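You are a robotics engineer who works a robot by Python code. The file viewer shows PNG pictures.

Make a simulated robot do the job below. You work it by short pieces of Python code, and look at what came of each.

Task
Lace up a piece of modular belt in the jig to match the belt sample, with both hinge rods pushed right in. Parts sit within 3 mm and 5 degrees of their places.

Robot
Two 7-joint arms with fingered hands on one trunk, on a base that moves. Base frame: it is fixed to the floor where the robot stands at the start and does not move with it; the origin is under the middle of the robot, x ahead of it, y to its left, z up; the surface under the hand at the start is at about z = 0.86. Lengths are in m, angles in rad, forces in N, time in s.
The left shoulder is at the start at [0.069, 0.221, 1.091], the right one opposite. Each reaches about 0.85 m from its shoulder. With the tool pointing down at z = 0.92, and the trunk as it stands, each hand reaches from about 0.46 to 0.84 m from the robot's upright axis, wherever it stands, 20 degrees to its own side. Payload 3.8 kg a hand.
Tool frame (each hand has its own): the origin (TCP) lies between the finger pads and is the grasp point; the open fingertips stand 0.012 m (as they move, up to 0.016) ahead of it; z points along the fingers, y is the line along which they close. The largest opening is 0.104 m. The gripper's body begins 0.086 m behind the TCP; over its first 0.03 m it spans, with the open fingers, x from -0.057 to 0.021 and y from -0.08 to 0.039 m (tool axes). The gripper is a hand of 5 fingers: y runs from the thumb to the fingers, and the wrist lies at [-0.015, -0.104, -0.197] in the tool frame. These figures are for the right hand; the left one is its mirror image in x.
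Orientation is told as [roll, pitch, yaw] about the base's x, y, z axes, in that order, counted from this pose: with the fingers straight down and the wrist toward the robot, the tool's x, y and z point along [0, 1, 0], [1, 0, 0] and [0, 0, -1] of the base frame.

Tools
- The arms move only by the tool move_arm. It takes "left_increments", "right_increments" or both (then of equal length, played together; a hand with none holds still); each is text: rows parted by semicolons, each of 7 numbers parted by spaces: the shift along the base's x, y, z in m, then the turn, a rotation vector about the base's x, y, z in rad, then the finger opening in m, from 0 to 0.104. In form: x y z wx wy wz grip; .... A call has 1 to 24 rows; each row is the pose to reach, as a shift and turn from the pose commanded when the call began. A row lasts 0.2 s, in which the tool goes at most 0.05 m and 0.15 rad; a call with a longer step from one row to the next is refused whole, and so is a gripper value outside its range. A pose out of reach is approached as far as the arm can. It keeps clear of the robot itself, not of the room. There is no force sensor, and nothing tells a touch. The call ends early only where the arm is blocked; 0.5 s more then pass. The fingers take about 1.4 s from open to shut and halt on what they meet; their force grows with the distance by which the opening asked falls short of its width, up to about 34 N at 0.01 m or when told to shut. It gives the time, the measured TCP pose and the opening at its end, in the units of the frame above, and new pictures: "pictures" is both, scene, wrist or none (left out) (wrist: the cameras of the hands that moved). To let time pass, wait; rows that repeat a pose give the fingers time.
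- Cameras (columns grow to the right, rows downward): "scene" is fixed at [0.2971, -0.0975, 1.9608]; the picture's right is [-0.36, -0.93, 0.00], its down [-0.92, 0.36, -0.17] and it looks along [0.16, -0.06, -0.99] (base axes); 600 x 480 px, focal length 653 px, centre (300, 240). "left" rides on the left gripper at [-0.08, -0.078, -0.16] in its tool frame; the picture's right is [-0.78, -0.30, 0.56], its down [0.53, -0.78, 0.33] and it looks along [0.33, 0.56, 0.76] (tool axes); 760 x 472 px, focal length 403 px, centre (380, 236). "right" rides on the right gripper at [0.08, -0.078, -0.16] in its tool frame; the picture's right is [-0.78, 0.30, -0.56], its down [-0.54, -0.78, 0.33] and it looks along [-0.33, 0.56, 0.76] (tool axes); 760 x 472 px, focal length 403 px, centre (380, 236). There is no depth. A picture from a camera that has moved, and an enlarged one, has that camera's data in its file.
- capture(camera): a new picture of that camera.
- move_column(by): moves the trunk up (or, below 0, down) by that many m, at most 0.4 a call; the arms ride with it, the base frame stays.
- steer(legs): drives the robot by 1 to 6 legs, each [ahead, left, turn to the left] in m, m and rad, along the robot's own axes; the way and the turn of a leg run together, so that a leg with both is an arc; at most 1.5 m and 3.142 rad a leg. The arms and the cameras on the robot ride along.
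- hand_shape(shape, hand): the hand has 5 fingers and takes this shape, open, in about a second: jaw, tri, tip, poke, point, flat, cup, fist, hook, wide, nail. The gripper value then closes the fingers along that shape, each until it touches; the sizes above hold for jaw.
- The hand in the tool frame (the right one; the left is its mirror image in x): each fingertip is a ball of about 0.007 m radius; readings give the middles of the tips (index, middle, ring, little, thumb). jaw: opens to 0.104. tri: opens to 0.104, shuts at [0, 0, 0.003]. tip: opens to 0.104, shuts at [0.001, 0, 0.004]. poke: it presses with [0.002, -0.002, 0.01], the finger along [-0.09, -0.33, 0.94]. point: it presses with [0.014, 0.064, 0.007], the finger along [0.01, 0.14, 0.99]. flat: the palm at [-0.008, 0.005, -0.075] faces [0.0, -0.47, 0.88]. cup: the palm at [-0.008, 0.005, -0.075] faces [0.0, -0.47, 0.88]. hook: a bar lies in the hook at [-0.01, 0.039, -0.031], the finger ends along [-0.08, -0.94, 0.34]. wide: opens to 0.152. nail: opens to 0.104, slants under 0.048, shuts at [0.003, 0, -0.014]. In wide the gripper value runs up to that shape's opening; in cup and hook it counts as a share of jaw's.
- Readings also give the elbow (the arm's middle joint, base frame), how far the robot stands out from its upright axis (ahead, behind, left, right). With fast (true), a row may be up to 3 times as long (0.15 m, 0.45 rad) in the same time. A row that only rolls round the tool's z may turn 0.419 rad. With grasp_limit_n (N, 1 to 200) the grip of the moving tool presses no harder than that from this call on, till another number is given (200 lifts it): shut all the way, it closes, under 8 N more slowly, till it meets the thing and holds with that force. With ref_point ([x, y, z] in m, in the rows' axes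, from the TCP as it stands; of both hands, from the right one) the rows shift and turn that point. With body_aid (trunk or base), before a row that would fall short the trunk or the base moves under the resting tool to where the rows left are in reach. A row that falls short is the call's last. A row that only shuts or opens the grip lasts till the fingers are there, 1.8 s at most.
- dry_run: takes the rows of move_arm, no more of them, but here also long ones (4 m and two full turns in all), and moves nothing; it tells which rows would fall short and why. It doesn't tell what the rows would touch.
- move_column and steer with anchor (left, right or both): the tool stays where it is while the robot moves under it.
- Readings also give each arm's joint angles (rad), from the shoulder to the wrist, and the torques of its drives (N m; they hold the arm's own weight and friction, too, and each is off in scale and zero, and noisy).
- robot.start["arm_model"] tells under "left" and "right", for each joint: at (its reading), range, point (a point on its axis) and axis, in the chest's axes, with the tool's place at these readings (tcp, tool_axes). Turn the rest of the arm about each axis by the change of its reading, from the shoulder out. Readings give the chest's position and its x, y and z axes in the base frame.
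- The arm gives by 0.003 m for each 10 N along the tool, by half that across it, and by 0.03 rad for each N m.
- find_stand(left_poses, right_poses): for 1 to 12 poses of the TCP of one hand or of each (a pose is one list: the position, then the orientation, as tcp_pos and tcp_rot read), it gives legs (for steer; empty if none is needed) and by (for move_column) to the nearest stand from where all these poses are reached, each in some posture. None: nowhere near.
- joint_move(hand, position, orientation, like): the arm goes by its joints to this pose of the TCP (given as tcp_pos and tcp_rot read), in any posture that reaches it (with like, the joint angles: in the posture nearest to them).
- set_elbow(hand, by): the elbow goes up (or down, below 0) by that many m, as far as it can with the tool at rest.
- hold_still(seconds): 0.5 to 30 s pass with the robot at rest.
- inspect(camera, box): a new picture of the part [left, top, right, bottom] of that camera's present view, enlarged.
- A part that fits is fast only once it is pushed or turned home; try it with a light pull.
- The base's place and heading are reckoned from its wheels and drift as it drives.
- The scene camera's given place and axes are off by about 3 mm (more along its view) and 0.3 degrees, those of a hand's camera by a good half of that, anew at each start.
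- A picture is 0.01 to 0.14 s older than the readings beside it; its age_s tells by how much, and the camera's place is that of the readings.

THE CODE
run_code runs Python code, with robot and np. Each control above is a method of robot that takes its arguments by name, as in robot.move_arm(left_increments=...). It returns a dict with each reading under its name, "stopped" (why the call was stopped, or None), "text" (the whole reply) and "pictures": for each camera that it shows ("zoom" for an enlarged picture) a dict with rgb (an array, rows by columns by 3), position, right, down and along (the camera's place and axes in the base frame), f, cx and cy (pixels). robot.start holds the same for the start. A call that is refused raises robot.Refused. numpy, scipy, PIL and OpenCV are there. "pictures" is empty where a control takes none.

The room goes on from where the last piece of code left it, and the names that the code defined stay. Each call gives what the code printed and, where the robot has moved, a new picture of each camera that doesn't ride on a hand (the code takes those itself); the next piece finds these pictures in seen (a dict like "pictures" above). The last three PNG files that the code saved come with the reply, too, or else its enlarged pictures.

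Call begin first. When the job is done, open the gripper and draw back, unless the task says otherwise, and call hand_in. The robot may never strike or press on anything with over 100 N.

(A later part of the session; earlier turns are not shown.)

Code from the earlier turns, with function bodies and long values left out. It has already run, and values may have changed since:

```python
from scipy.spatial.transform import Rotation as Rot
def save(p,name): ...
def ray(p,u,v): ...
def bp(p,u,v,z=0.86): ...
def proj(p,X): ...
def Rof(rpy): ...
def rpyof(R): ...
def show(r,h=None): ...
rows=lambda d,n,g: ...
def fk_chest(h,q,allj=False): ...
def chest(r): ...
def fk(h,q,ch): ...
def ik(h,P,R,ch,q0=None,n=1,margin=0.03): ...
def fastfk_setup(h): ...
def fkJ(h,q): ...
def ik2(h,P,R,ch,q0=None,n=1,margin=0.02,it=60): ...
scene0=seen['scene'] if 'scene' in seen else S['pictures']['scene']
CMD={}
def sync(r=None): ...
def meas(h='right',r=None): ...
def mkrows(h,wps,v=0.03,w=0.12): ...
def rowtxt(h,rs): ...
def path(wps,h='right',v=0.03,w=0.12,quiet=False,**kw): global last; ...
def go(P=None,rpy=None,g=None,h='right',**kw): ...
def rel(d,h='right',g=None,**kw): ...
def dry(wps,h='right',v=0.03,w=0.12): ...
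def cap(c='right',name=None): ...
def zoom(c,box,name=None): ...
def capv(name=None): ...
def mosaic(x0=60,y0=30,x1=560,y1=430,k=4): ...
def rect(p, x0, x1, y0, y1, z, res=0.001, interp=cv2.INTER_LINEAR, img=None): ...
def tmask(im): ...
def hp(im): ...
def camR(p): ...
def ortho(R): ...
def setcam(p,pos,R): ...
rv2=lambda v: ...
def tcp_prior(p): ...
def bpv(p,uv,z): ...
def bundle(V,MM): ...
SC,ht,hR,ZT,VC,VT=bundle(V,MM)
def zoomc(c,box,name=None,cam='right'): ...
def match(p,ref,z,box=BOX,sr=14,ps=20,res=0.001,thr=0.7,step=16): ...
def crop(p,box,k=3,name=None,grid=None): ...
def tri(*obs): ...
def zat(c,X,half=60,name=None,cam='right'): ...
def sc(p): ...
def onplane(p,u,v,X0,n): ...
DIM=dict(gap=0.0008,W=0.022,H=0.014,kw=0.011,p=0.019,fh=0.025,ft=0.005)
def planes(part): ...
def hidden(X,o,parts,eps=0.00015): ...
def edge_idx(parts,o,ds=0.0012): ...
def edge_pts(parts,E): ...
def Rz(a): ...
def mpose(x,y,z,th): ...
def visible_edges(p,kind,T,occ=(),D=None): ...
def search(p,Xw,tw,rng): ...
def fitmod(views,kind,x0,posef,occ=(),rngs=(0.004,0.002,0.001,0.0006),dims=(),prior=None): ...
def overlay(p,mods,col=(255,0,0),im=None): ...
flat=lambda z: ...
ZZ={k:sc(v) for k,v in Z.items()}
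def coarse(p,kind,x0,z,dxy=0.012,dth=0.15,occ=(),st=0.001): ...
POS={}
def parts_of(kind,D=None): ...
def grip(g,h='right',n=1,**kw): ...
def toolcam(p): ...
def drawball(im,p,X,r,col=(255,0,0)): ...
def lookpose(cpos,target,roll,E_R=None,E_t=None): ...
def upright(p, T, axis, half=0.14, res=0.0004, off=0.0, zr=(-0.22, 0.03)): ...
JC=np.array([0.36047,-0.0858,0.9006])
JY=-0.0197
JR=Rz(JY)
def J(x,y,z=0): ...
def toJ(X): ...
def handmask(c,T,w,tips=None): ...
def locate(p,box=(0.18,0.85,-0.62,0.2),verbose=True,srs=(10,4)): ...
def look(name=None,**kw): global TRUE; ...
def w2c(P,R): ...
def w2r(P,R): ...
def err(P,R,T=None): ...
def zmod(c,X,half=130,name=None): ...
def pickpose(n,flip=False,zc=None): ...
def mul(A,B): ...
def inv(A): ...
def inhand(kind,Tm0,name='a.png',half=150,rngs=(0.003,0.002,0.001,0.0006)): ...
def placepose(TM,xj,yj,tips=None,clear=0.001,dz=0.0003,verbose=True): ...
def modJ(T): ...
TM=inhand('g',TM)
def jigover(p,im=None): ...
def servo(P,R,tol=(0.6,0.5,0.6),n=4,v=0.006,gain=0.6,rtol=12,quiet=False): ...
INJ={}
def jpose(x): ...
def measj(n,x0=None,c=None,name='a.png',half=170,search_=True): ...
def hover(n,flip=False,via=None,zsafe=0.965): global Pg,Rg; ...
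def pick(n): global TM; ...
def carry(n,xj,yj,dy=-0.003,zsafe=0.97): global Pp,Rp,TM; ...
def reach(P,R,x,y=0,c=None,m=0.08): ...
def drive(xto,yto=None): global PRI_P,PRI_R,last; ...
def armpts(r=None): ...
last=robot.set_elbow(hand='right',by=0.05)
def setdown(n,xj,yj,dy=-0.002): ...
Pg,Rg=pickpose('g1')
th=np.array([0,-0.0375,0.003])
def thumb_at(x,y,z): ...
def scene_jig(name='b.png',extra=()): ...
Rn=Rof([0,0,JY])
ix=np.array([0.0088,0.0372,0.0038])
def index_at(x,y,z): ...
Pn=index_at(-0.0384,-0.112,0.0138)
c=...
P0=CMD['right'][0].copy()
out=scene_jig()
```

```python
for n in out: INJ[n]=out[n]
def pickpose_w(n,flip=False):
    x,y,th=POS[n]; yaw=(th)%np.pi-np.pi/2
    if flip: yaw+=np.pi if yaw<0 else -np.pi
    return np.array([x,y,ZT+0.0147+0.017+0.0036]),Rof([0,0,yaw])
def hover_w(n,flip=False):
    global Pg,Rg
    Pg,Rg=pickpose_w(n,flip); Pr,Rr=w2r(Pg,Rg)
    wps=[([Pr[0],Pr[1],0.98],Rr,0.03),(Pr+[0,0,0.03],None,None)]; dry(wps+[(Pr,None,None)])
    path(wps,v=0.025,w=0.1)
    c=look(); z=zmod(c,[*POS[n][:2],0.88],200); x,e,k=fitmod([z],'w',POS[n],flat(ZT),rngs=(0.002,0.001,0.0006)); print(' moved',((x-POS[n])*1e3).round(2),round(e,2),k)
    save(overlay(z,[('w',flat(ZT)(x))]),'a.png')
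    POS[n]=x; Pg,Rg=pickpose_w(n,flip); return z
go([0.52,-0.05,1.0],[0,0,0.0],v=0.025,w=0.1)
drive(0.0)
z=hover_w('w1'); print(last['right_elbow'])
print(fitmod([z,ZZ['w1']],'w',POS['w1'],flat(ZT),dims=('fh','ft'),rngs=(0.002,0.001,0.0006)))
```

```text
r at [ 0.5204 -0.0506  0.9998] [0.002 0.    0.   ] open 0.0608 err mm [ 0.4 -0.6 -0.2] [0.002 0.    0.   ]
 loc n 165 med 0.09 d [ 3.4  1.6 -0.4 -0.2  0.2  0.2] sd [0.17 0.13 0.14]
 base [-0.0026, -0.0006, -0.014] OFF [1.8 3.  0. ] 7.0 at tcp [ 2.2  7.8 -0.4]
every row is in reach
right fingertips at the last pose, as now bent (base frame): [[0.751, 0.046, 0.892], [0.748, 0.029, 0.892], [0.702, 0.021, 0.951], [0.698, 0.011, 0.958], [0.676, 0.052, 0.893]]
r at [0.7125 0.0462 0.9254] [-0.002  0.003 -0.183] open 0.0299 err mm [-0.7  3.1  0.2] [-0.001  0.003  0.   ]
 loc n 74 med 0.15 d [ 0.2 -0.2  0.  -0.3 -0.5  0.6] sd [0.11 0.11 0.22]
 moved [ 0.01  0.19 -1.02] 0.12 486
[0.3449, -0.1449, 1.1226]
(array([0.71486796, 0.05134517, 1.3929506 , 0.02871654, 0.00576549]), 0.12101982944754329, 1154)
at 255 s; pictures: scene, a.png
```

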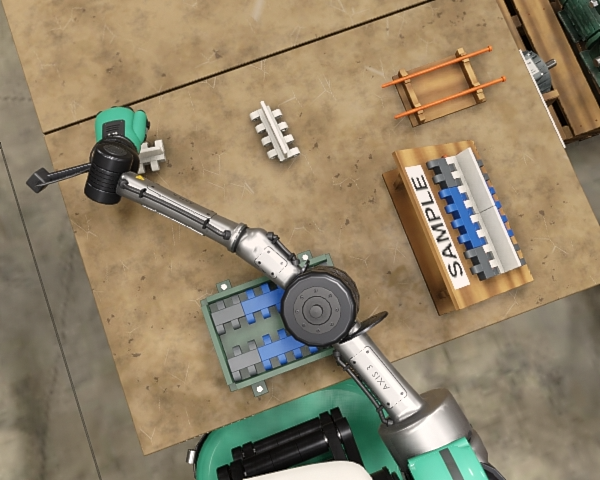

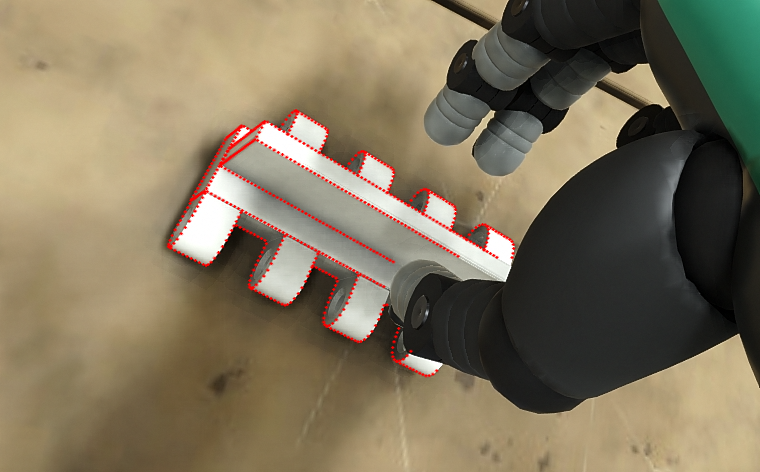

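```python
DIM.update(fh=0.0289,ft=0.0058)
def pick_w(n):
    global TM
    c=servo(Pg,Rg,n=3,tol=(0.8,0.8,1.0))
    Tm0=mul(inv((Pg,Rg)),flat(ZT)(POS[n])); grip(0.012)
    r=grip(0.0,grasp_limit_n=10); print(r['right_opening'],(np.array(last['right_fingertips'])[[0,1,4]]*1e3).round(1).tolist())
    rel([0,0,0.03],v=0.006); TM=inhand_w(Tm0); print(last['right_opening'],(np.array(last['right_fingertips'])[[0,1,4]]*1e3).round(1).tolist())
def inhand_w(Tm0,name='a.png',search_=True):
    p=toolcam(cap('right')); u,v=proj(p,Tm0[0]+Tm0[1]@[0,0,0.015]); half=170; hh=half*472/760
    z=toolcam(zoom('right',[u-half-20,v-hh,u+half-20,v+hh])); z['mask']=handmask(z,(np.zeros(3),np.eye(3)),last['right_opening']); best=None
    piv=np.array([0,0,0.032])
    for roll in((0,-0.07,0.07,-0.14,0.14) if search_ else (0,)):
        def pf(x):
            R=rv2(x[3:]); return Tm0[0]+x[:3]+Tm0[1]@(piv-R@piv),Tm0[1]@R
        x,e,k=fitmod([z],'w',[0,0,0,roll,0,0],pf,rngs=(0.003,0.002,0.001,0.0006) if search_ else (0.0015,0.001,0.0006),prior=[0.002,0.002,0.002,0.1,0.1,0.1])
        sc_=k/(e+0.1)
        if best is None or sc_>best[0]: best=(sc_,x,e,k,pf(x))
    _,x,e,k,Tm=best; print(' inhand d',(x*1e3).round(1),'res',round(e,2),k,'pos',(Tm[0]*1e3).round(1))
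    if name: save(overlay(z,[('w',Tm)]),name)
    return Tm
pick_w('w1')
```

```text
servo 0 err [ 0.04  0.1  -0.42] [ 2.1 -0.5  0.1]
0.0047 [[8.0, 9.4, 3.3], [-8.9, 7.6, 3.1], [0.0, -8.1, 1.9]]
r at [0.7119 0.0444 0.9248] [ 0.003 -0.001 -0.187] open 0.0025 err mm [-0.5  3.  -0.1] [ 0.001  0.002 -0.001]
 inhand d [  0.1  -0.   -1.2  26.5   5.7 -17.6] res 0.06 394 pos [-0.1 -0.9 34.1]
0.0025 [[8.9, 8.2, 3.6], [-7.8, 8.3, 4.1], [0.5, -7.9, 3.9]]
at 261 s; pictures: scene, a.png
```

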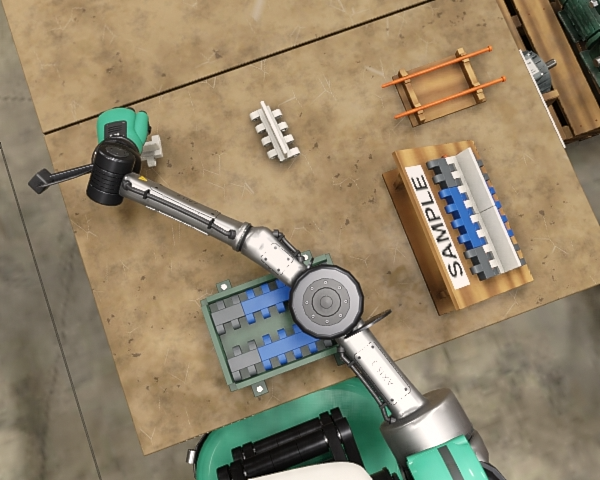

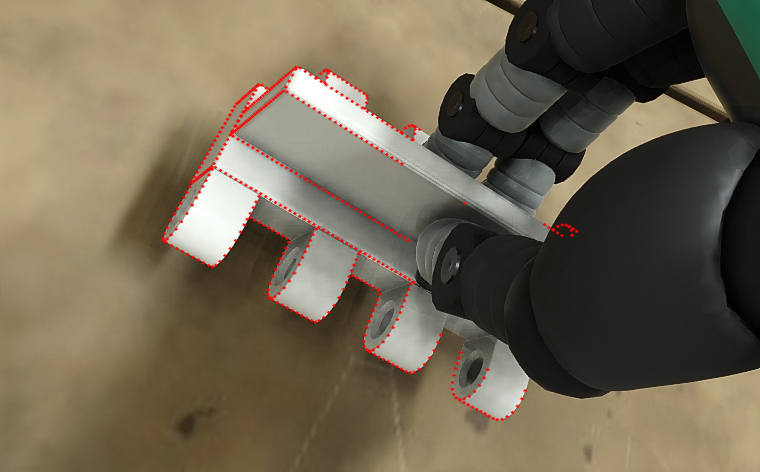

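```python
def wpose(xj,yj,zj):
    th=np.pi/2 if TM[1][0,0]>0 else -np.pi/2
    return mul(mul((JC,JR),mpose(xj,yj,zj,th)),inv(TM))
def check_w(c,names,name='b.png'):
    z=zmod(c,c['true'][0]+[0,0.015,-0.035],190); Tw=mul(c['true'],TM); ex=[('w',Tw)]
    for n in names:
        occ=[(k[0],jpose(v)) for k,v in INJ.items() if k!=n]+ex; x,e,k=fitmod([z],n[0],INJ[n],jpose,occ=occ,rngs=(0.0015,0.001,0.0006)); print('  ',n,(x*1e3).round(2),'d',((x-INJ[n])*1e3).round(2),round(e,2),k)
    if name: save(overlay(z,[(k[0],jpose(v)) for k,v in INJ.items()]+ex),name)
path([(CMD['right'][0]+[0,0,0.075],None,None),([0.53,-0.04,1.01],Rof([0,0,0]),None)],v=0.02,w=0.1)
drive(-0.16)
P,R=wpose(0.0001,0.0513,0.022); Pr,Rr=w2r(P,R); path([(Pr+[0,0,0.04],Rr,None),(Pr,None,None)],v=0.02)
c=look(); TM=inhand_w(TM); P,R=wpose(0.0001,0.0513,0.018); c=servo(P,R,n=3); print(modJ(mul(c['true'],TM))); check_w(c,['g3','b1','g2','b2'])
```

```text
r at [ 0.5286 -0.0377  1.0123] [ 0.    -0.003 -0.006] open 0.0025 err mm [-1.4  2.3  2.3] [-0.    -0.003 -0.006]
 loc n 328 med 0.05 d [-2.6 -0.5  0.1 -0.1  0.4  2.7] sd [0.06 0.07 0.13]
 base [-0.1576, -0.0005, -0.017] OFF [-0.8  1.5  0. ] 9.7 at tcp [-0.5  5.2  0.1]
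r at [ 0.3613 -0.0376  0.9557] [ 0.007 -0.029 -0.016] open 0.0028 err mm [-0.7  2.  -1. ] [ 0.002 -0.002 -0.004]
 loc n 249 med 0.05 d [-0.2  0.   0.4  0.4  0.1  0.4] sd [0.05 0.06 0.15]
 inhand d [ -0.2  -0.3  -0.2  -9.4 -12.7  -6.2] res 0.07 401 pos [ 0.1 -0.9 33.9]
 servo 2 err [-0.49 -0.27 -0.01] [ 1.6  2.4 -0.5]
(array([-0.46, 51.07, 17.99]), array([ 1.6,  2.4, -0.5]))
   g3 [38.13 77.44  1.73] d [-0.23  0.34  1.44] 0.08 145
   b1 [38.04  1.3   0.12] d [-0.43 -0.   -0.  ] 0.0 1
   g2 [-38.71  76.95  -2.01] d [0.2  0.38 2.07] 0.07 233
   b2 [-38.6    1.22  -0.33] d [ 0.18  0.58 -2.15] 0.08 163
at 270 s; pictures: scene, a.png, b.png
```

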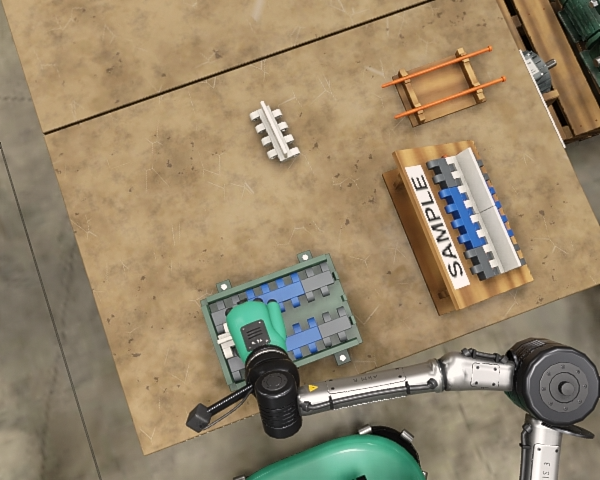

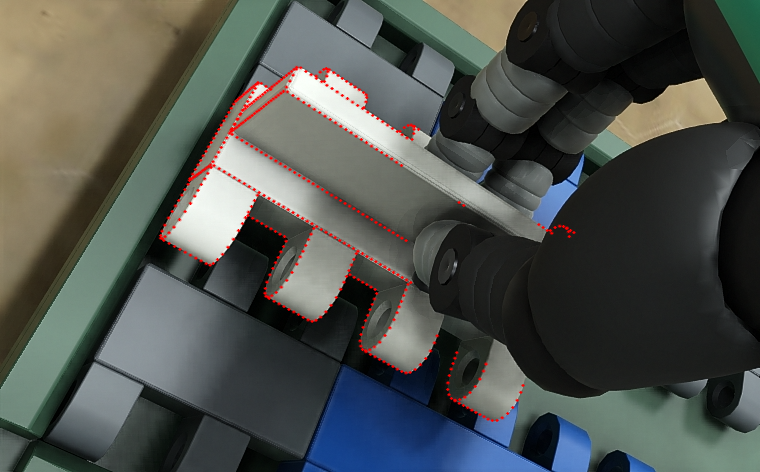

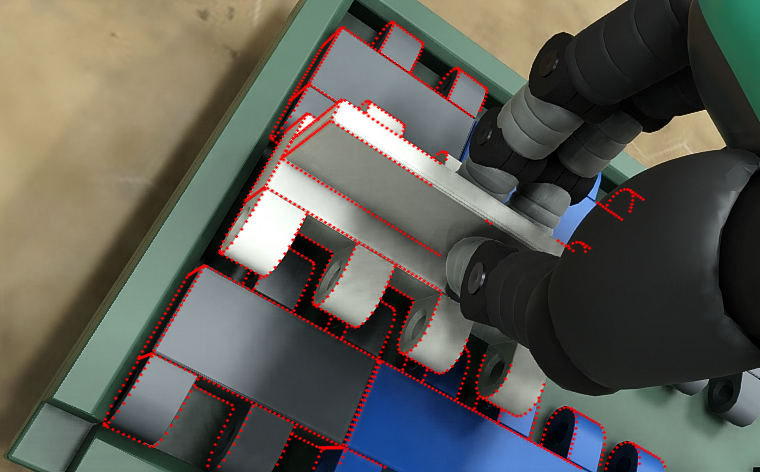

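```python
def lower_w(xj,yj,zs):
    global TM
    for zj in zs:
        P,R=wpose(xj,yj,zj); c=servo(P,R,n=4 if zj>0.015 else 1,tol=(0.6,0.35,1.0),v=0.003,quiet=True); T2=inhand_w(TM,search_=False); d=T2[0]-TM[0]; dr=np.linalg.norm(Rot.from_matrix(T2[1]@TM[1].T).as_rotvec())
        mj=modJ(mul(c['true'],T2)); print('z',zj,mj)
        if np.abs(d).max()>0.0009 or dr>0.025 or mj[0][2]-zj*1e3>1.5: print('shifted'); return c,False
    return c,True
c,ok=lower_w(0.0,0.0516,[0.0162,0.012,0.008,0.004])
check_w(c,['g2','b2'])
```

```text
inhand d [ 0.2  0.   0.2  7.6 -4.5  8.4] res 0.08 391 pos [ 0.5 -1.1 34.1]
z 0.0162 (array([-0.38, 51.97, 15.4 ]), array([ 5.4, 10.4,  7.3]))
 inhand d [ 0.2  0.   0.2  7.3 -2.9  7.8] res 0.07 388 pos [ 0.5 -1.1 34.1]
z 0.012 (array([-0.07, 52.01, 12.47]), array([4.5, 9.7, 6.9]))
 inhand d [0.3 0.  0.2 7.7 0.4 6.1] res 0.08 390 pos [ 0.4 -1.1 34.1]
z 0.008 (array([-0.36, 51.31,  6.95]), array([-2. ,  2.3,  5.1]))
 inhand d [ 0.1 -0.2  0.1  7.8 -8.   5. ] res 0.14 326 pos [ 0.5 -1.4 34.1]
z 0.004 (array([-0.34, 51.81,  3.84]), array([ 9.7, 10.8,  4. ]))
   g2 [-38.82  77.01  -0.76] d [0.09 0.44 3.32] 0.08 238
   b2 [-38.73   1.29   2.39] d [0.05 0.66 0.57] 0.07 137
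at 274 s; pictures: scene, a.png, b.png
```

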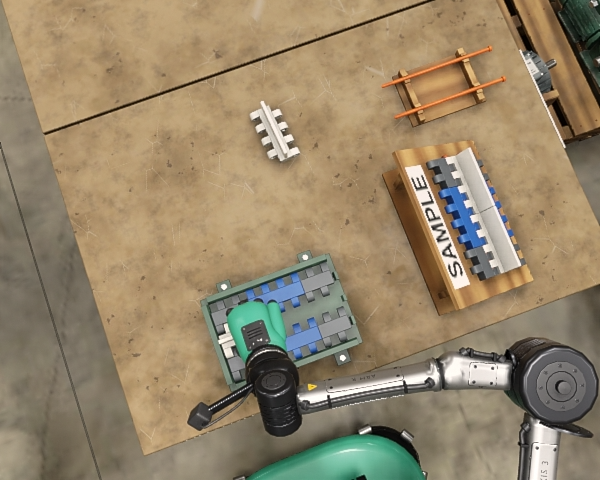

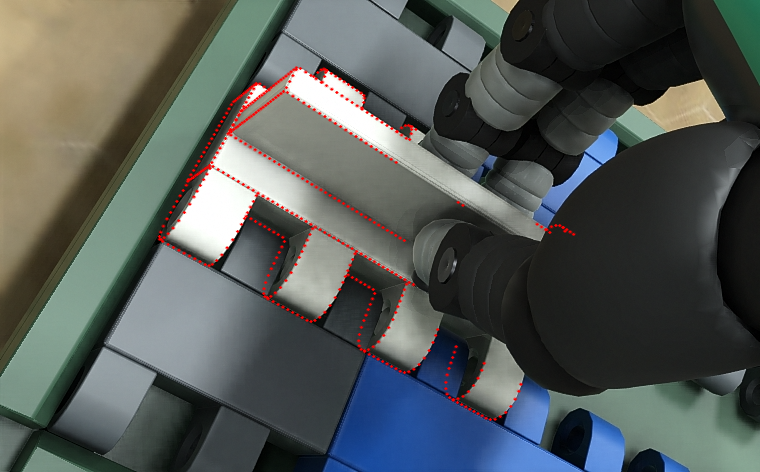

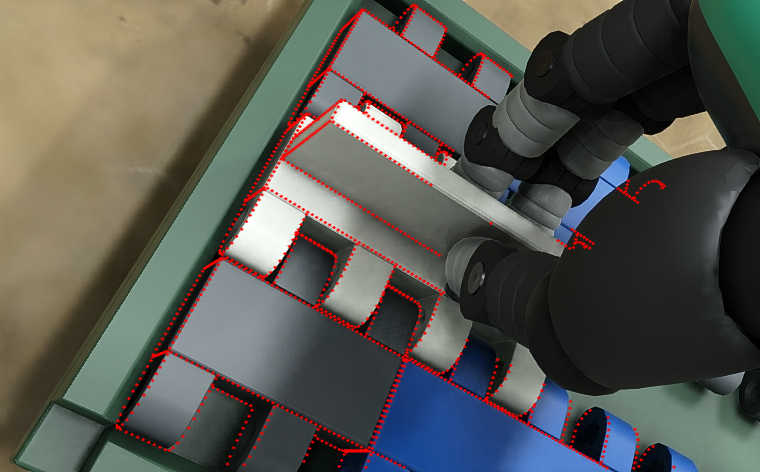

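```python
P,R=wpose(0.0,0.0519,0.0); c=servo(P,R,n=3,tol=(0.6,0.35,0.7),v=0.002); T2=inhand_w(TM,search_=False); print(modJ(mul(c['true'],T2)))
grip(0.025); rel([0,0,0.04],v=0.008); measj('w1',[0,0.0517,0],half=200)
path([(CMD['right'][0]+[0,0,0.02],None,None),([0.52,-0.12,1.0],Rof([0,0,-0.3]),None)],v=0.025,w=0.1)
drive(0.0)
Pg,Rg=pickpose_w('w2'); Pr,Rr=w2r(Pg,Rg); print(rpyof(Rg)); dry([(Pr+[0,0,0.09],Rr,None),(Pr,None,None)])
```

```text
servo 0 err [-0.44  0.16  0.09] [ 1.   3.3 -0.9]
 inhand d [  0.2  -0.8  -0.7  -8.7 -15.8   7.4] res 0.11 246 pos [ 0.8 -1.4 33.2]
(array([-1.11, 52.73,  0.82]), array([16.8, -5.4,  6.5]))
r at [ 0.3618 -0.0387  0.9749] [-0.011 -0.02   0.   ] open 0.0244 err mm [ 0.5  0.8 -0.4] [ 0.002 -0.004  0.   ]
 in jig w1 [-0.82 52.11  0.25] res 0.11 351
r at [ 0.5188 -0.1187  0.9996] [-0.002  0.001 -0.304] open 0.0244 err mm [-1.2  1.3 -0.4] [-0.002  0.002 -0.004]
 loc n 243 med 0.12 d [2.4 0.1 0.1 2.  1.4 3.7] sd [0.14 0.09 0.12]
 base [-0.0028, -0.0039, -0.018] OFF [ 1.2 -0.8  0. ] 13.4 at tcp [2.8 8.2 0.1]
[ 0.          0.         -1.51908531]
every row is in reach
right fingertips at the last pose, as now bent (base frame): [[0.674, -0.217, 0.891], [0.656, -0.217, 0.891], [0.639, -0.192, 0.951], [0.627, -0.191, 0.957], [0.664, -0.177, 0.892]]
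at 283 s; pictures: scene, a.png
```

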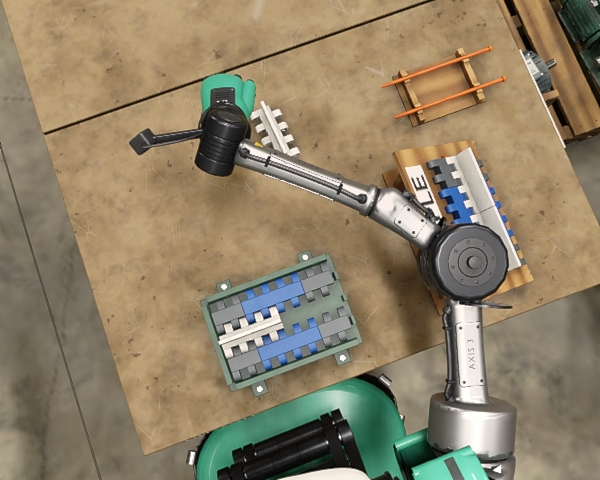

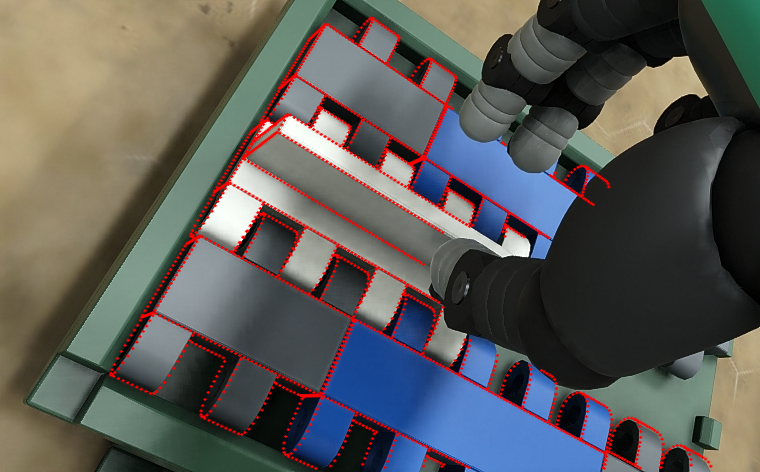

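```python
z=hover_w('w2'); print(armpts()[3:6].round(3),last['right_joint angles']); pick_w('w2')
```

```text
every row is in reach
right fingertips at the last pose, as now bent (base frame): [[0.674, -0.217, 0.891], [0.656, -0.217, 0.891], [0.639, -0.192, 0.951], [0.627, -0.191, 0.957], [0.664, -0.177, 0.892]]
r at [ 0.6646 -0.1981  0.9268] [-0.002  0.002 -1.532] open 0.0286 err mm [-1.  -0.1  1.6] [0.002 0.002 0.   ]
 loc n 189 med 0.09 d [ 0.7 -0.3 -0.4 -0.2 -0.1 -0.4] sd [0.07 0.04 0.14]
 moved [-0.11  0.07  1.88] 0.09 477
[[ 0.35  -0.237  1.119]
 [ 0.455 -0.208  1.122]
 [ 0.646 -0.093  1.123]] [1.833, 0.136, -1.651, 0.696, 1.086, -1.871, 1.983]
 servo 1 err [-0.05 -0.52 -0.52] [-1.5 -4.9 -1.3]
0.0032 [[7.4, 8.9, 3.3], [-9.2, 9.4, 3.0], [-0.4, -8.6, 2.7]]
r at [ 0.6639 -0.1985  0.9258] [ 0.003 -0.002 -1.533] open 0.0028 err mm [-1.5 -0.2  0.4] [-0.001 -0.004 -0.003]
 inhand d [-0.   0.4 -1.1 26.5 15.7  9.2] res 0.06 380 pos [-0.5 -0.5 34.1]
0.0028 [[9.2, 8.1, 3.9], [-9.2, 9.4, 3.0], [-0.4, -8.6, 2.7]]
at 293 s; pictures: scene, a.png
```

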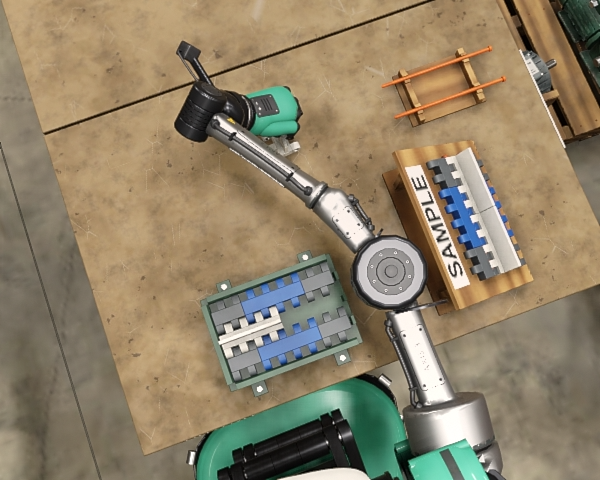

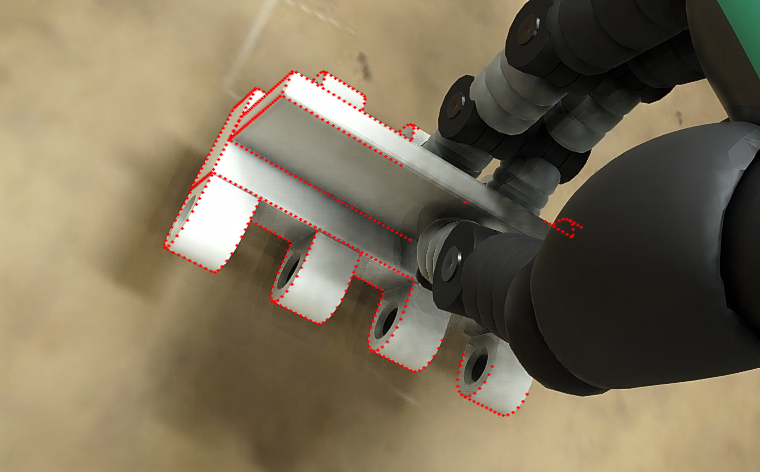

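```python
path([(CMD['right'][0]+[0,0,0.08],None,None),([0.54,-0.14,1.02],Rof([0,0,0]),None)],v=0.02,w=0.1)
drive(-0.16)
P,R=wpose(0.0,-0.0555,0.055); Pr,Rr=w2r(P,R); path([(Pr+[0,0,0.02],Rr,None),(Pr,None,None)],v=0.02)
c=look(); TM=inhand_w(TM); P,R=wpose(0.0,-0.054,0.025); c=servo(P,R,n=1); TM=inhand_w(TM,search_=False)
P,R=wpose(0.0,-0.0497,0.018); c=servo(P,R,n=3); print(modJ(mul(c['true'],TM))); check_w(c,['w1','b1','b2','g1'])
```

```text
r at [ 0.5399 -0.1404  1.0201] [ 0.    -0.005  0.005] open 0.0021 err mm [-0.1 -0.4  0.1] [ 0.    -0.005  0.005]
 loc n 192 med 0.05 d [-2.1  0.8 -0.   1.   0.6 -0.9] sd [0.09 0.15 0.17]
 base [-0.1588, -0.0032, -0.013] OFF [-0.8  0.3  0. ] 12.6 at tcp [ 0.9  5.2 -0. ]
r at [ 0.3578 -0.1455  0.9887] [ 0.013 -0.026 -0.042] open 0.0021 err mm [-0.1  0.6 -1. ] [-0.003  0.    -0.   ]
 loc n 155 med 0.04 d [-0.1 -0.3  0.1 -1.   1.  -0.2] sd [0.09 0.14 0.18]
 inhand d [ -0.4  -0.5   0.  -11.7  -2.1  33.2] res 0.08 396 pos [-0.9 -0.5 34.2]
 servo 0 err [-0.65 -0.48  0.02] [ 2.6 -0.2 -0.5]
 inhand d [  0.3   0.   -0.4  40.  -10.6   3.8] res 0.06 370 pos [-0.3 -1.8 33.7]
 servo 1 err [ 0.09 -0.21 -0.48] [ 2.5 -2.7 -3.5]
(array([  0.19, -49.83,  17.52]), array([ 2.6, -2.7, -3.5]))
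   w1 [-0.88 51.78  1.39] d [-0.05 -0.33  1.14] 0.13 271
   b1 [38.38  1.4   1.41] d [-0.1   0.1   1.29] 0.1 178
   b2 [-38.55   0.81   1.23] d [ 0.23  0.17 -0.59] 0.06 356
   g1 [-38.05 -74.51  10.41] d [-0.63  0.57  4.8 ] 0.21 93
at 304 s; pictures: scene, a.png, b.png
```

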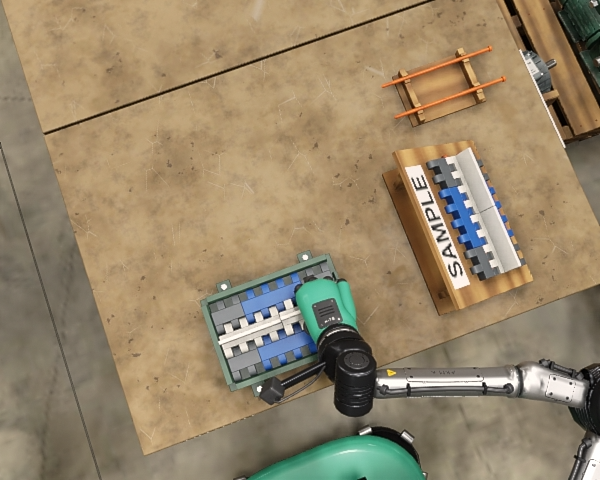

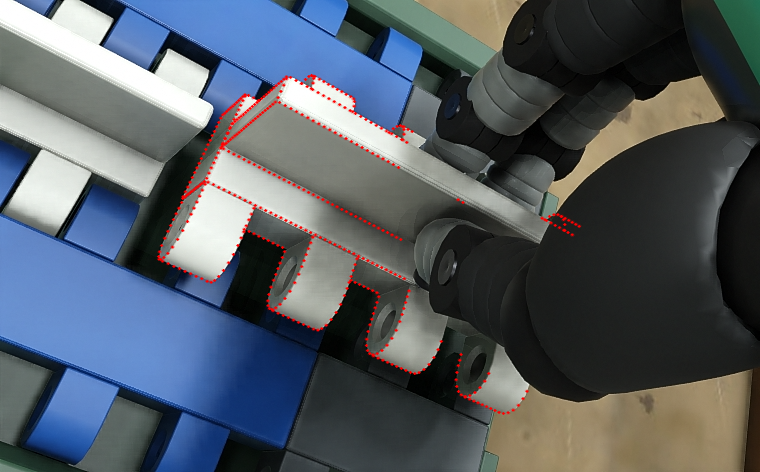

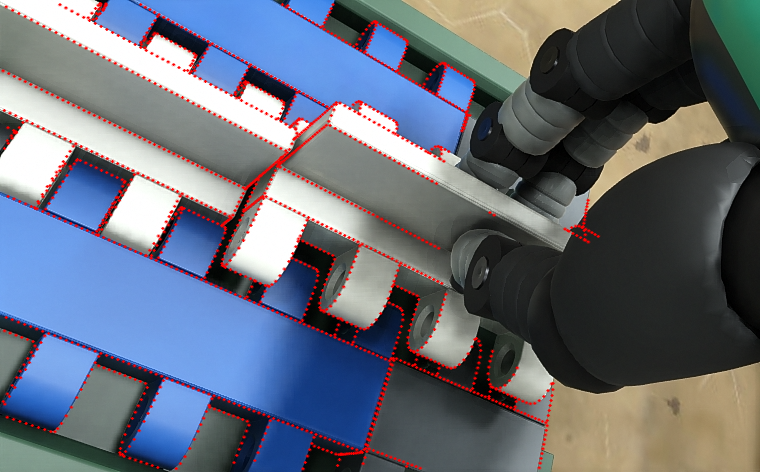

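```python
TM=inhand_w(TM)
c,ok=lower_w(0.0002,-0.0496,[0.0162,0.012,0.008,0.004])
check_w(c,['w1','b2'])
```

```text
inhand d [-0.   0.   0.   2.5 -0.8  0.2] res 0.06 337 pos [-0.3 -1.9 33.7]
 inhand d [  0.   -0.6   0.5 -27.5 -12.5  20.3] res 0.07 360 pos [ 0.1 -1.7 34.3]
z 0.0162 (array([  0.84, -49.18,  16.58]), array([ 14.1, -24.7,  19.2]))
shifted
   w1 [-0.97 51.94  0.49] d [-0.14 -0.17  0.24] 0.11 258
   b2 [-38.55   0.99   0.39] d [ 0.23  0.35 -1.43] 0.07 369
at 305 s; pictures: scene, a.png, b.png
```

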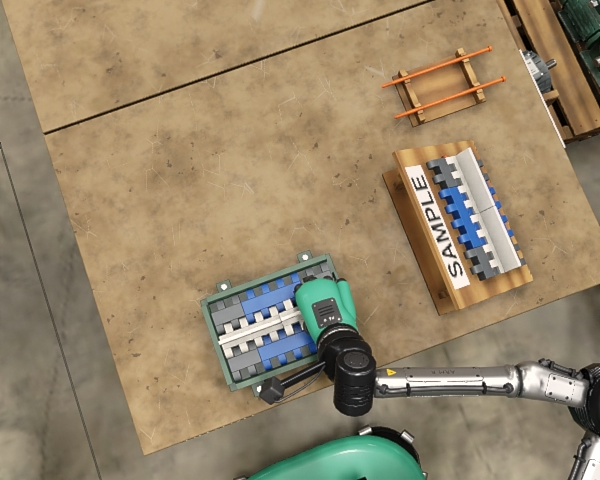

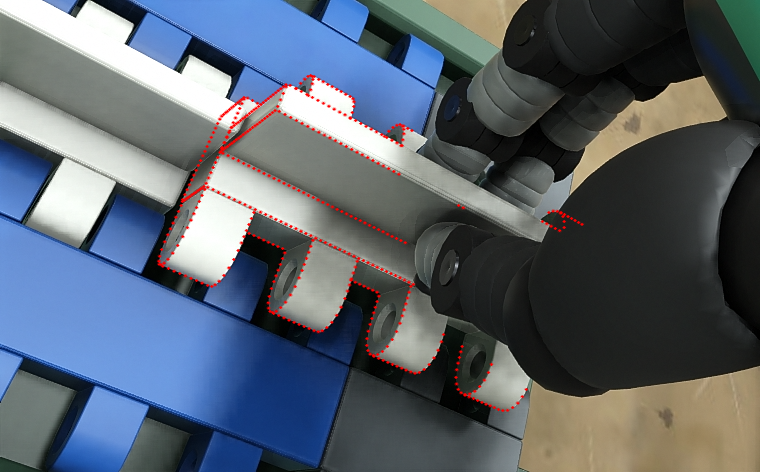

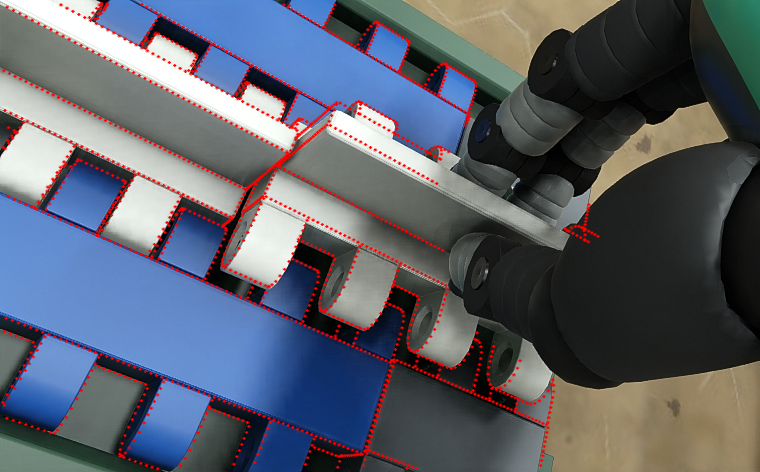

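```python
for i in range(4):
    last=robot.hold_still(seconds=0.6); T2=inhand_w(TM,search_=False); print(last['right_opening'],(np.array(last['right_fingertips'])[[0,1,4]]*1e3).round(1).tolist())
c=look(); print(modJ(mul(c['true'],T2)))
```

```text
inhand d [  0.2  -0.3   0.5 -33.9 -13.7  23. ] res 0.07 364 pos [ 0.4 -1.2 34.3]
0.0019 [[8.9, 6.4, 3.7], [-8.6, 8.5, 3.9], [0.1, -7.8, 4.2]]
 inhand d [  0.2  -0.3   0.6 -33.4 -12.   23.2] res 0.07 376 pos [ 0.3 -1.1 34.4]
0.0019 [[8.9, 6.4, 3.7], [-8.6, 8.5, 3.9], [0.1, -7.8, 4.2]]
 inhand d [  0.2  -0.4   0.3 -82.7  -6.5   2.9] res 0.07 384 pos [ 0.2  0.4 34.1]
0.0028 [[8.9, 6.4, 3.7], [-8.6, 7.7, 3.1], [0.1, -7.8, 4.2]]
 inhand d [  0.2  -0.4   0.4 -88.3  -2.2   1.5] res 0.07 384 pos [ 0.   0.6 34.2]
0.0028 [[8.9, 6.4, 3.7], [-8.6, 7.7, 3.1], [0.1, -7.8, 4.2]]
 loc n 116 med 0.05 d [-0.1 -0.3  0.1 -0.4  0.5 -0.5] sd [0.11 0.13 0.21]
(array([  2.95, -49.28,  16.86]), array([  3.7, -85.2,   0.9]))
at 308 s; pictures: scene, a.png
```

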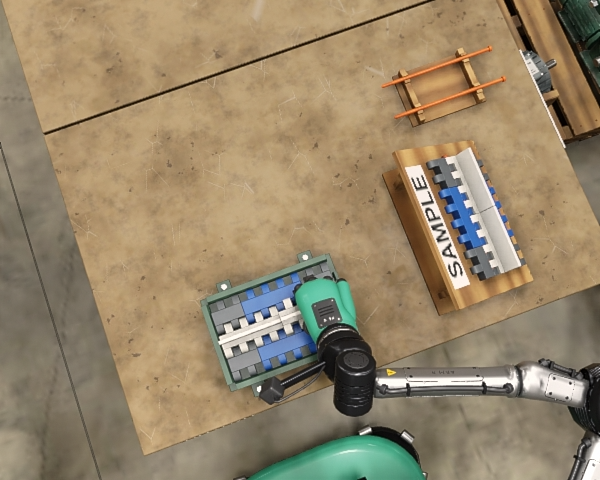

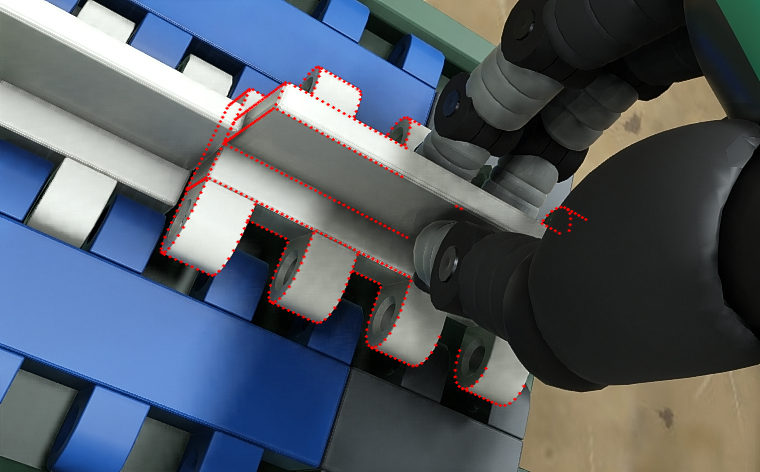

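```python
TM=T2
for zj in (0.0165,0.012,0.008,0.004):
    P,R=wpose(0.0002,-0.0497,zj); c=servo(P,R,n=4 if zj>0.015 else 1,tol=(0.8,0.35,1.0),v=0.003,quiet=True); T2=inhand_w(TM,search_=True)
    mj=modJ(mul(c['true'],T2)); print('z',zj,mj); dz=T2[0][2]-TM[0][2]; TM=T2
    if dz<-0.0012 or mj[0][2]-zj*1e3>1.6 or abs(mj[1][0])>35: print('stop'); break
check_w(c,['w1','b2'])
```

```text
inhand d [  0.3   0.    0.2   1.1   1.7 -10.2] res 0.07 380 pos [ 0.3  0.6 34.4]
z 0.0165 (array([  0.76, -49.2 ,  17.43]), array([-3.2,  1.9, -8.9]))
 inhand d [ -0.1   0.1  -0.1   5.6 -46.4  -9.7] res 0.07 356 pos [ 1.7  0.4 34.2]
z 0.012 (array([  0.78, -49.09,  12.43]), array([ 48.2,  -4.9, -10.3]))
stop
   w1 [-0.79 51.92  2.15] d [ 0.04 -0.19  1.9 ] 0.1 277
   b2 [-38.44   1.     0.13] d [ 0.34  0.36 -1.69] 0.08 348
at 310 s; pictures: scene, a.png, b.png
```

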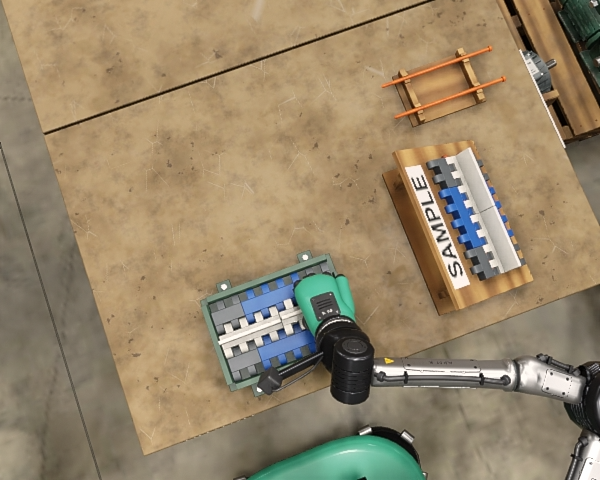

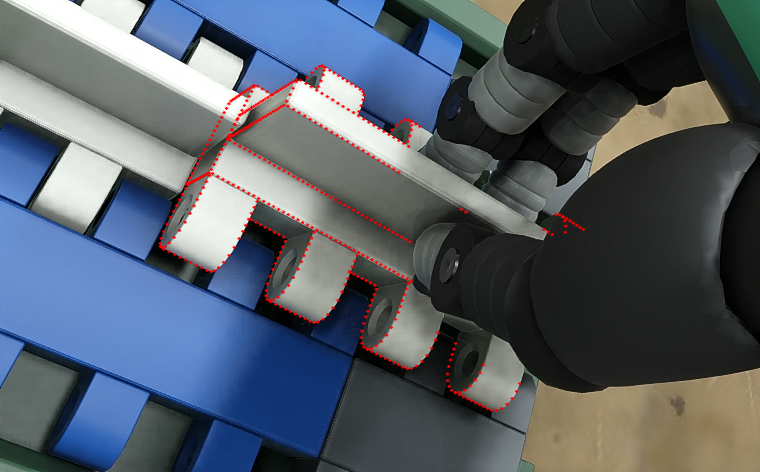

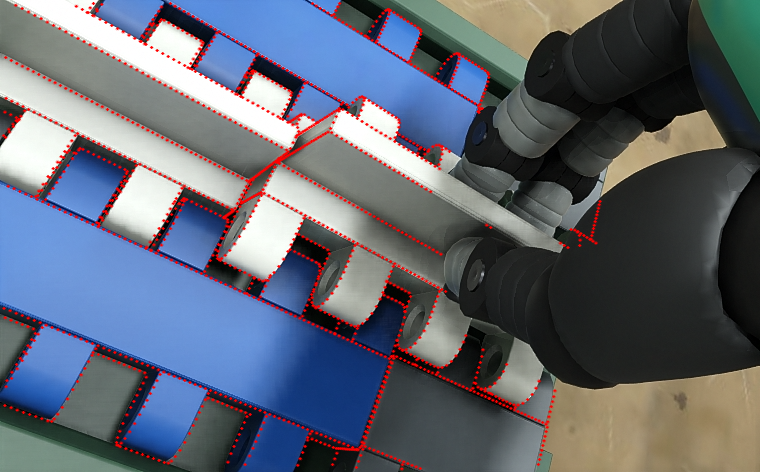

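```python
P,R=wpose(0.0002,-0.0503,0.0135); c=servo(P,R,n=3,tol=(0.8,0.4,1.0),v=0.003); T2=inhand_w(TM); print(modJ(mul(c['true'],T2))); TM=T2
P,R=wpose(0.0002,-0.0503,0.011); c=servo(P,R,n=1,v=0.003); T2=inhand_w(TM); print(modJ(mul(c['true'],T2))); TM=T2
check_w(c,['w1','b2'])
```

```text
servo 0 err [ 0.26  0.36 -0.12] [ 4.1  2.7 -2.6]
 inhand d [ -0.2   0.    0.   -5.2 -22.8  -7.7] res 0.06 346 pos [ 2.2  0.6 34.2]
(array([  0.55, -49.26,  13.36]), array([ 26.8,  -2.5, -10.3]))
 servo 0 err [ 0.04 -0.34  0.8 ] [ 0.2 -1.7 -3.6]
 inhand d [ -0.3   0.   -0.   -0.7 -53.6  -9.1] res 0.07 350 pos [ 3.7  0.6 34. ]
(array([  0.38, -49.16,  11.9 ]), array([ 53.8,  -2.5, -12.6]))
   w1 [-0.87 51.93  1.64] d [-0.05 -0.19  1.39] 0.11 241
   b2 [-38.5    0.93   0.43] d [ 0.28  0.29 -1.39] 0.07 364
at 311 s; pictures: scene, a.png, b.png
```

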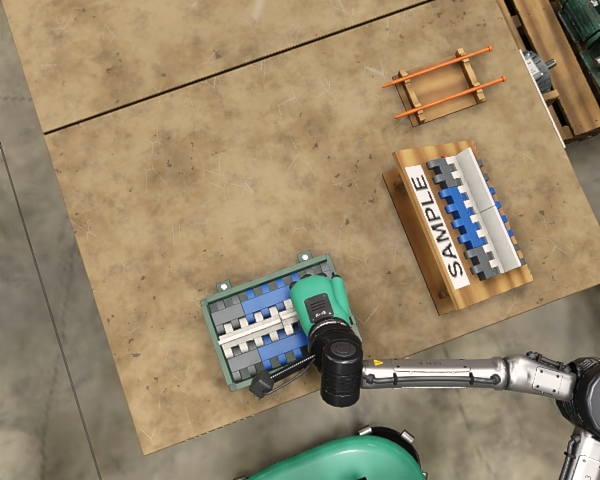

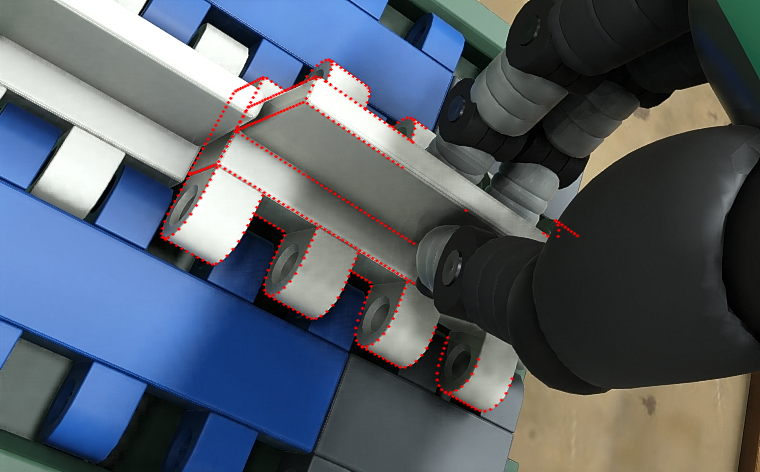

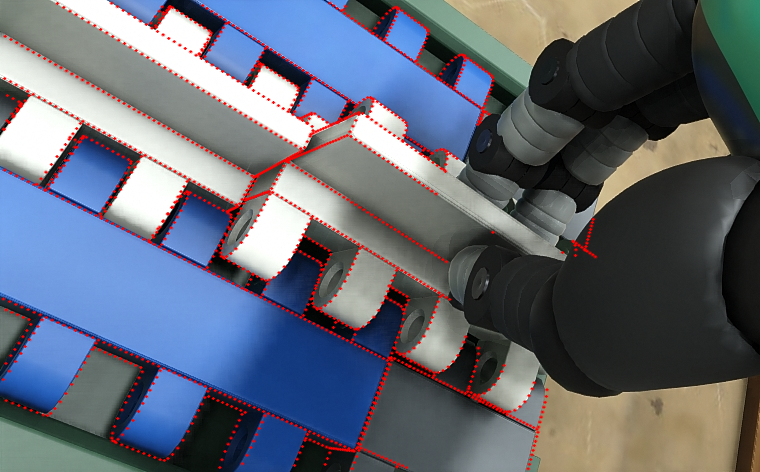

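```python
rel([0,-0.0003,0.005],v=0.002); c=look(verbose=False); TM=inhand_w(TM); print(modJ(mul(c['true'],TM)))
P,R=wpose(0.0002,-0.0505,0.0168); c=servo(P,R,n=4,tol=(0.8,0.35,0.8),v=0.003); TM=inhand_w(TM); print(modJ(mul(c['true'],TM)))
check_w(c,['w1','b2']); print(last['right_tcp_rot'])
```

```text
r at [ 0.3585 -0.1395  0.9508] [-0.072  0.026 -0.056] open 0.0016 err mm [-0.1  0.   0.4] [ 0.003 -0.002 -0.005]
 inhand d [ 0.5 -0.1  0.2 -0.7 53.1 -0.7] res 0.06 365 pos [ 2.5  0.6 34.4]
(array([  0.05, -49.42,  14.82]), array([  0.1,  -2.3, -11.2]))
 servo 1 err [0.05 0.26 0.3 ] [-4.2  0.4  2.8]
 inhand d [ -0.2   0.   -0.3   2.6  73.8 -50.5] res 0.07 372 pos [-0.1  0.5 34.2]
(array([  0.11, -52.94,  17.52]), array([-78. ,   2.7, -47.6]))
   w1 [-0.97 51.73  3.18] d [-0.14 -0.38  2.93] 0.12 268
   b2 [-38.59   0.76   0.04] d [ 0.19  0.12 -1.78] 0.07 352
[-0.075, 0.027, -0.04]
at 313 s; pictures: scene, a.png, b.png
```

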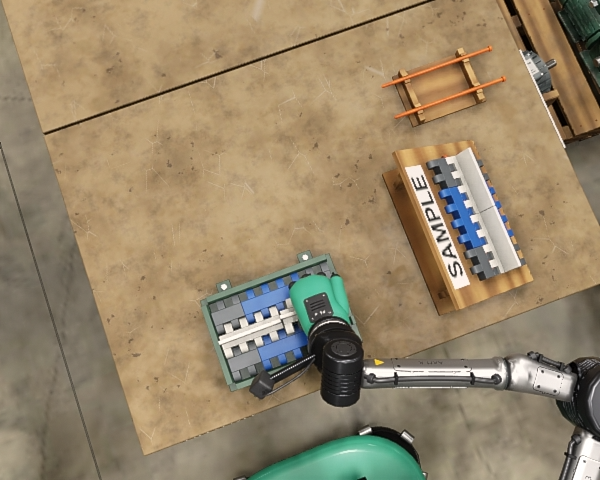

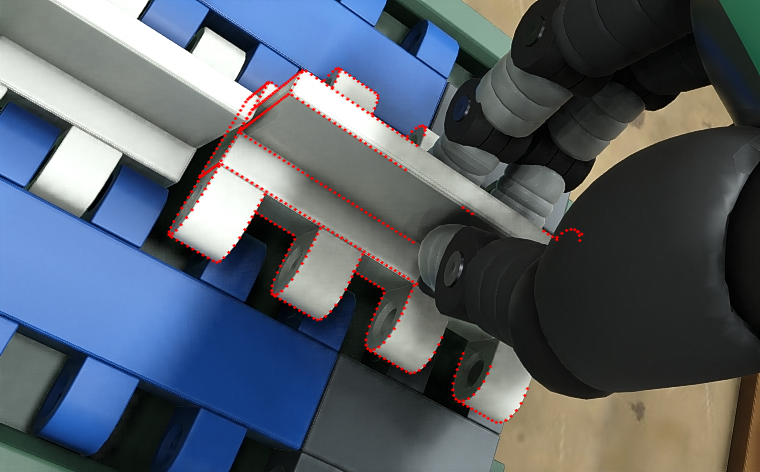

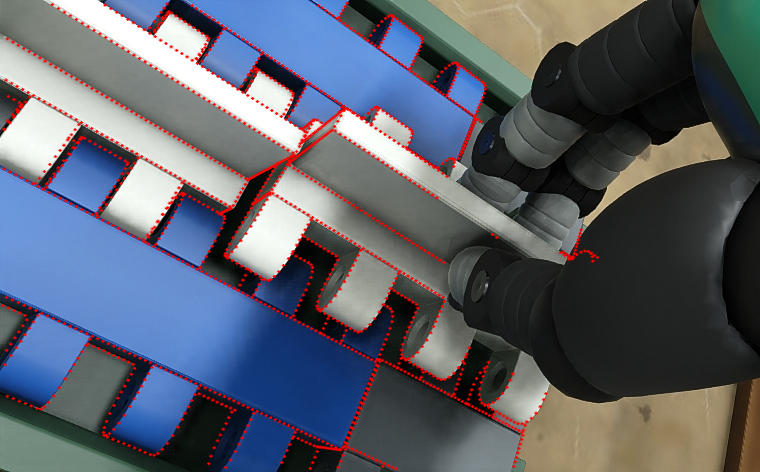

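```python
rel([0,-0.001,0.005],v=0.003); c=look(verbose=False); TM=inhand_w(TM); print(modJ(mul(c['true'],TM)))
P,R=wpose(0.0002,-0.0515,0.021); c=servo(P,R,n=1,v=0.003); TM=inhand_w(TM); print(modJ(mul(c['true'],TM)))
P,R=wpose(0.0002,-0.0502,0.0168); c=servo(P,R,n=4,tol=(0.8,0.3,0.8),v=0.003); TM=inhand_w(TM); print(modJ(mul(c['true'],TM)))
check_w(c,['w1','b2','b1','g1']); print(last['right_tcp_rot'])
```

```text
r at [ 0.3581 -0.1408  0.9571] [-0.075  0.027 -0.04 ] open 0.0026 err mm [-1.   0.5  0.1] [-0.002 -0.003  0.001]
 inhand d [-0.  -0.  -0.   0.2  1.8 -1.6] res 0.07 391 pos [-0.2  0.5 34.1]
(array([  0.34, -53.71,  21.55]), array([-79.9,   2.8, -49.9]))
 servo 0 err [-0.19 -0.75  0.84] [ 2.5  3.9 -5.4]
 inhand d [-0.1  0.1 -0.2  4.1  1.5 28.6] res 0.07 368 pos [-0.3  0.5 33.9]
(array([ -0.09, -52.35,  22.06]), array([ 0.9,  8. , 23.1]))
 servo 3 err [-0.59  0.34  0.57] [ 1.3 -1.4  1.3]
 inhand d [-0.1  0.1 -0.   8.9  3.4 16. ] res 0.07 363 pos [-0.5  0.3 33.9]
(array([ -0.49, -50.  ,  17.41]), array([-2.1,  7.5, 17.3]))
   w1 [-0.92 51.81  1.82] d [-0.1  -0.3   1.57] 0.12 292
   b2 [-38.54   0.82  -0.33] d [ 0.24  0.18 -2.15] 0.07 361
   b1 [38.34  1.4   3.28] d [-0.14  0.11  3.16] 0.11 188
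   g1 [-38.04 -74.84  11.63] d [-0.62  0.24  6.01] 0.13 106
[0.007, 0.018, -0.017]
at 317 s; pictures: scene, a.png, b.png
```

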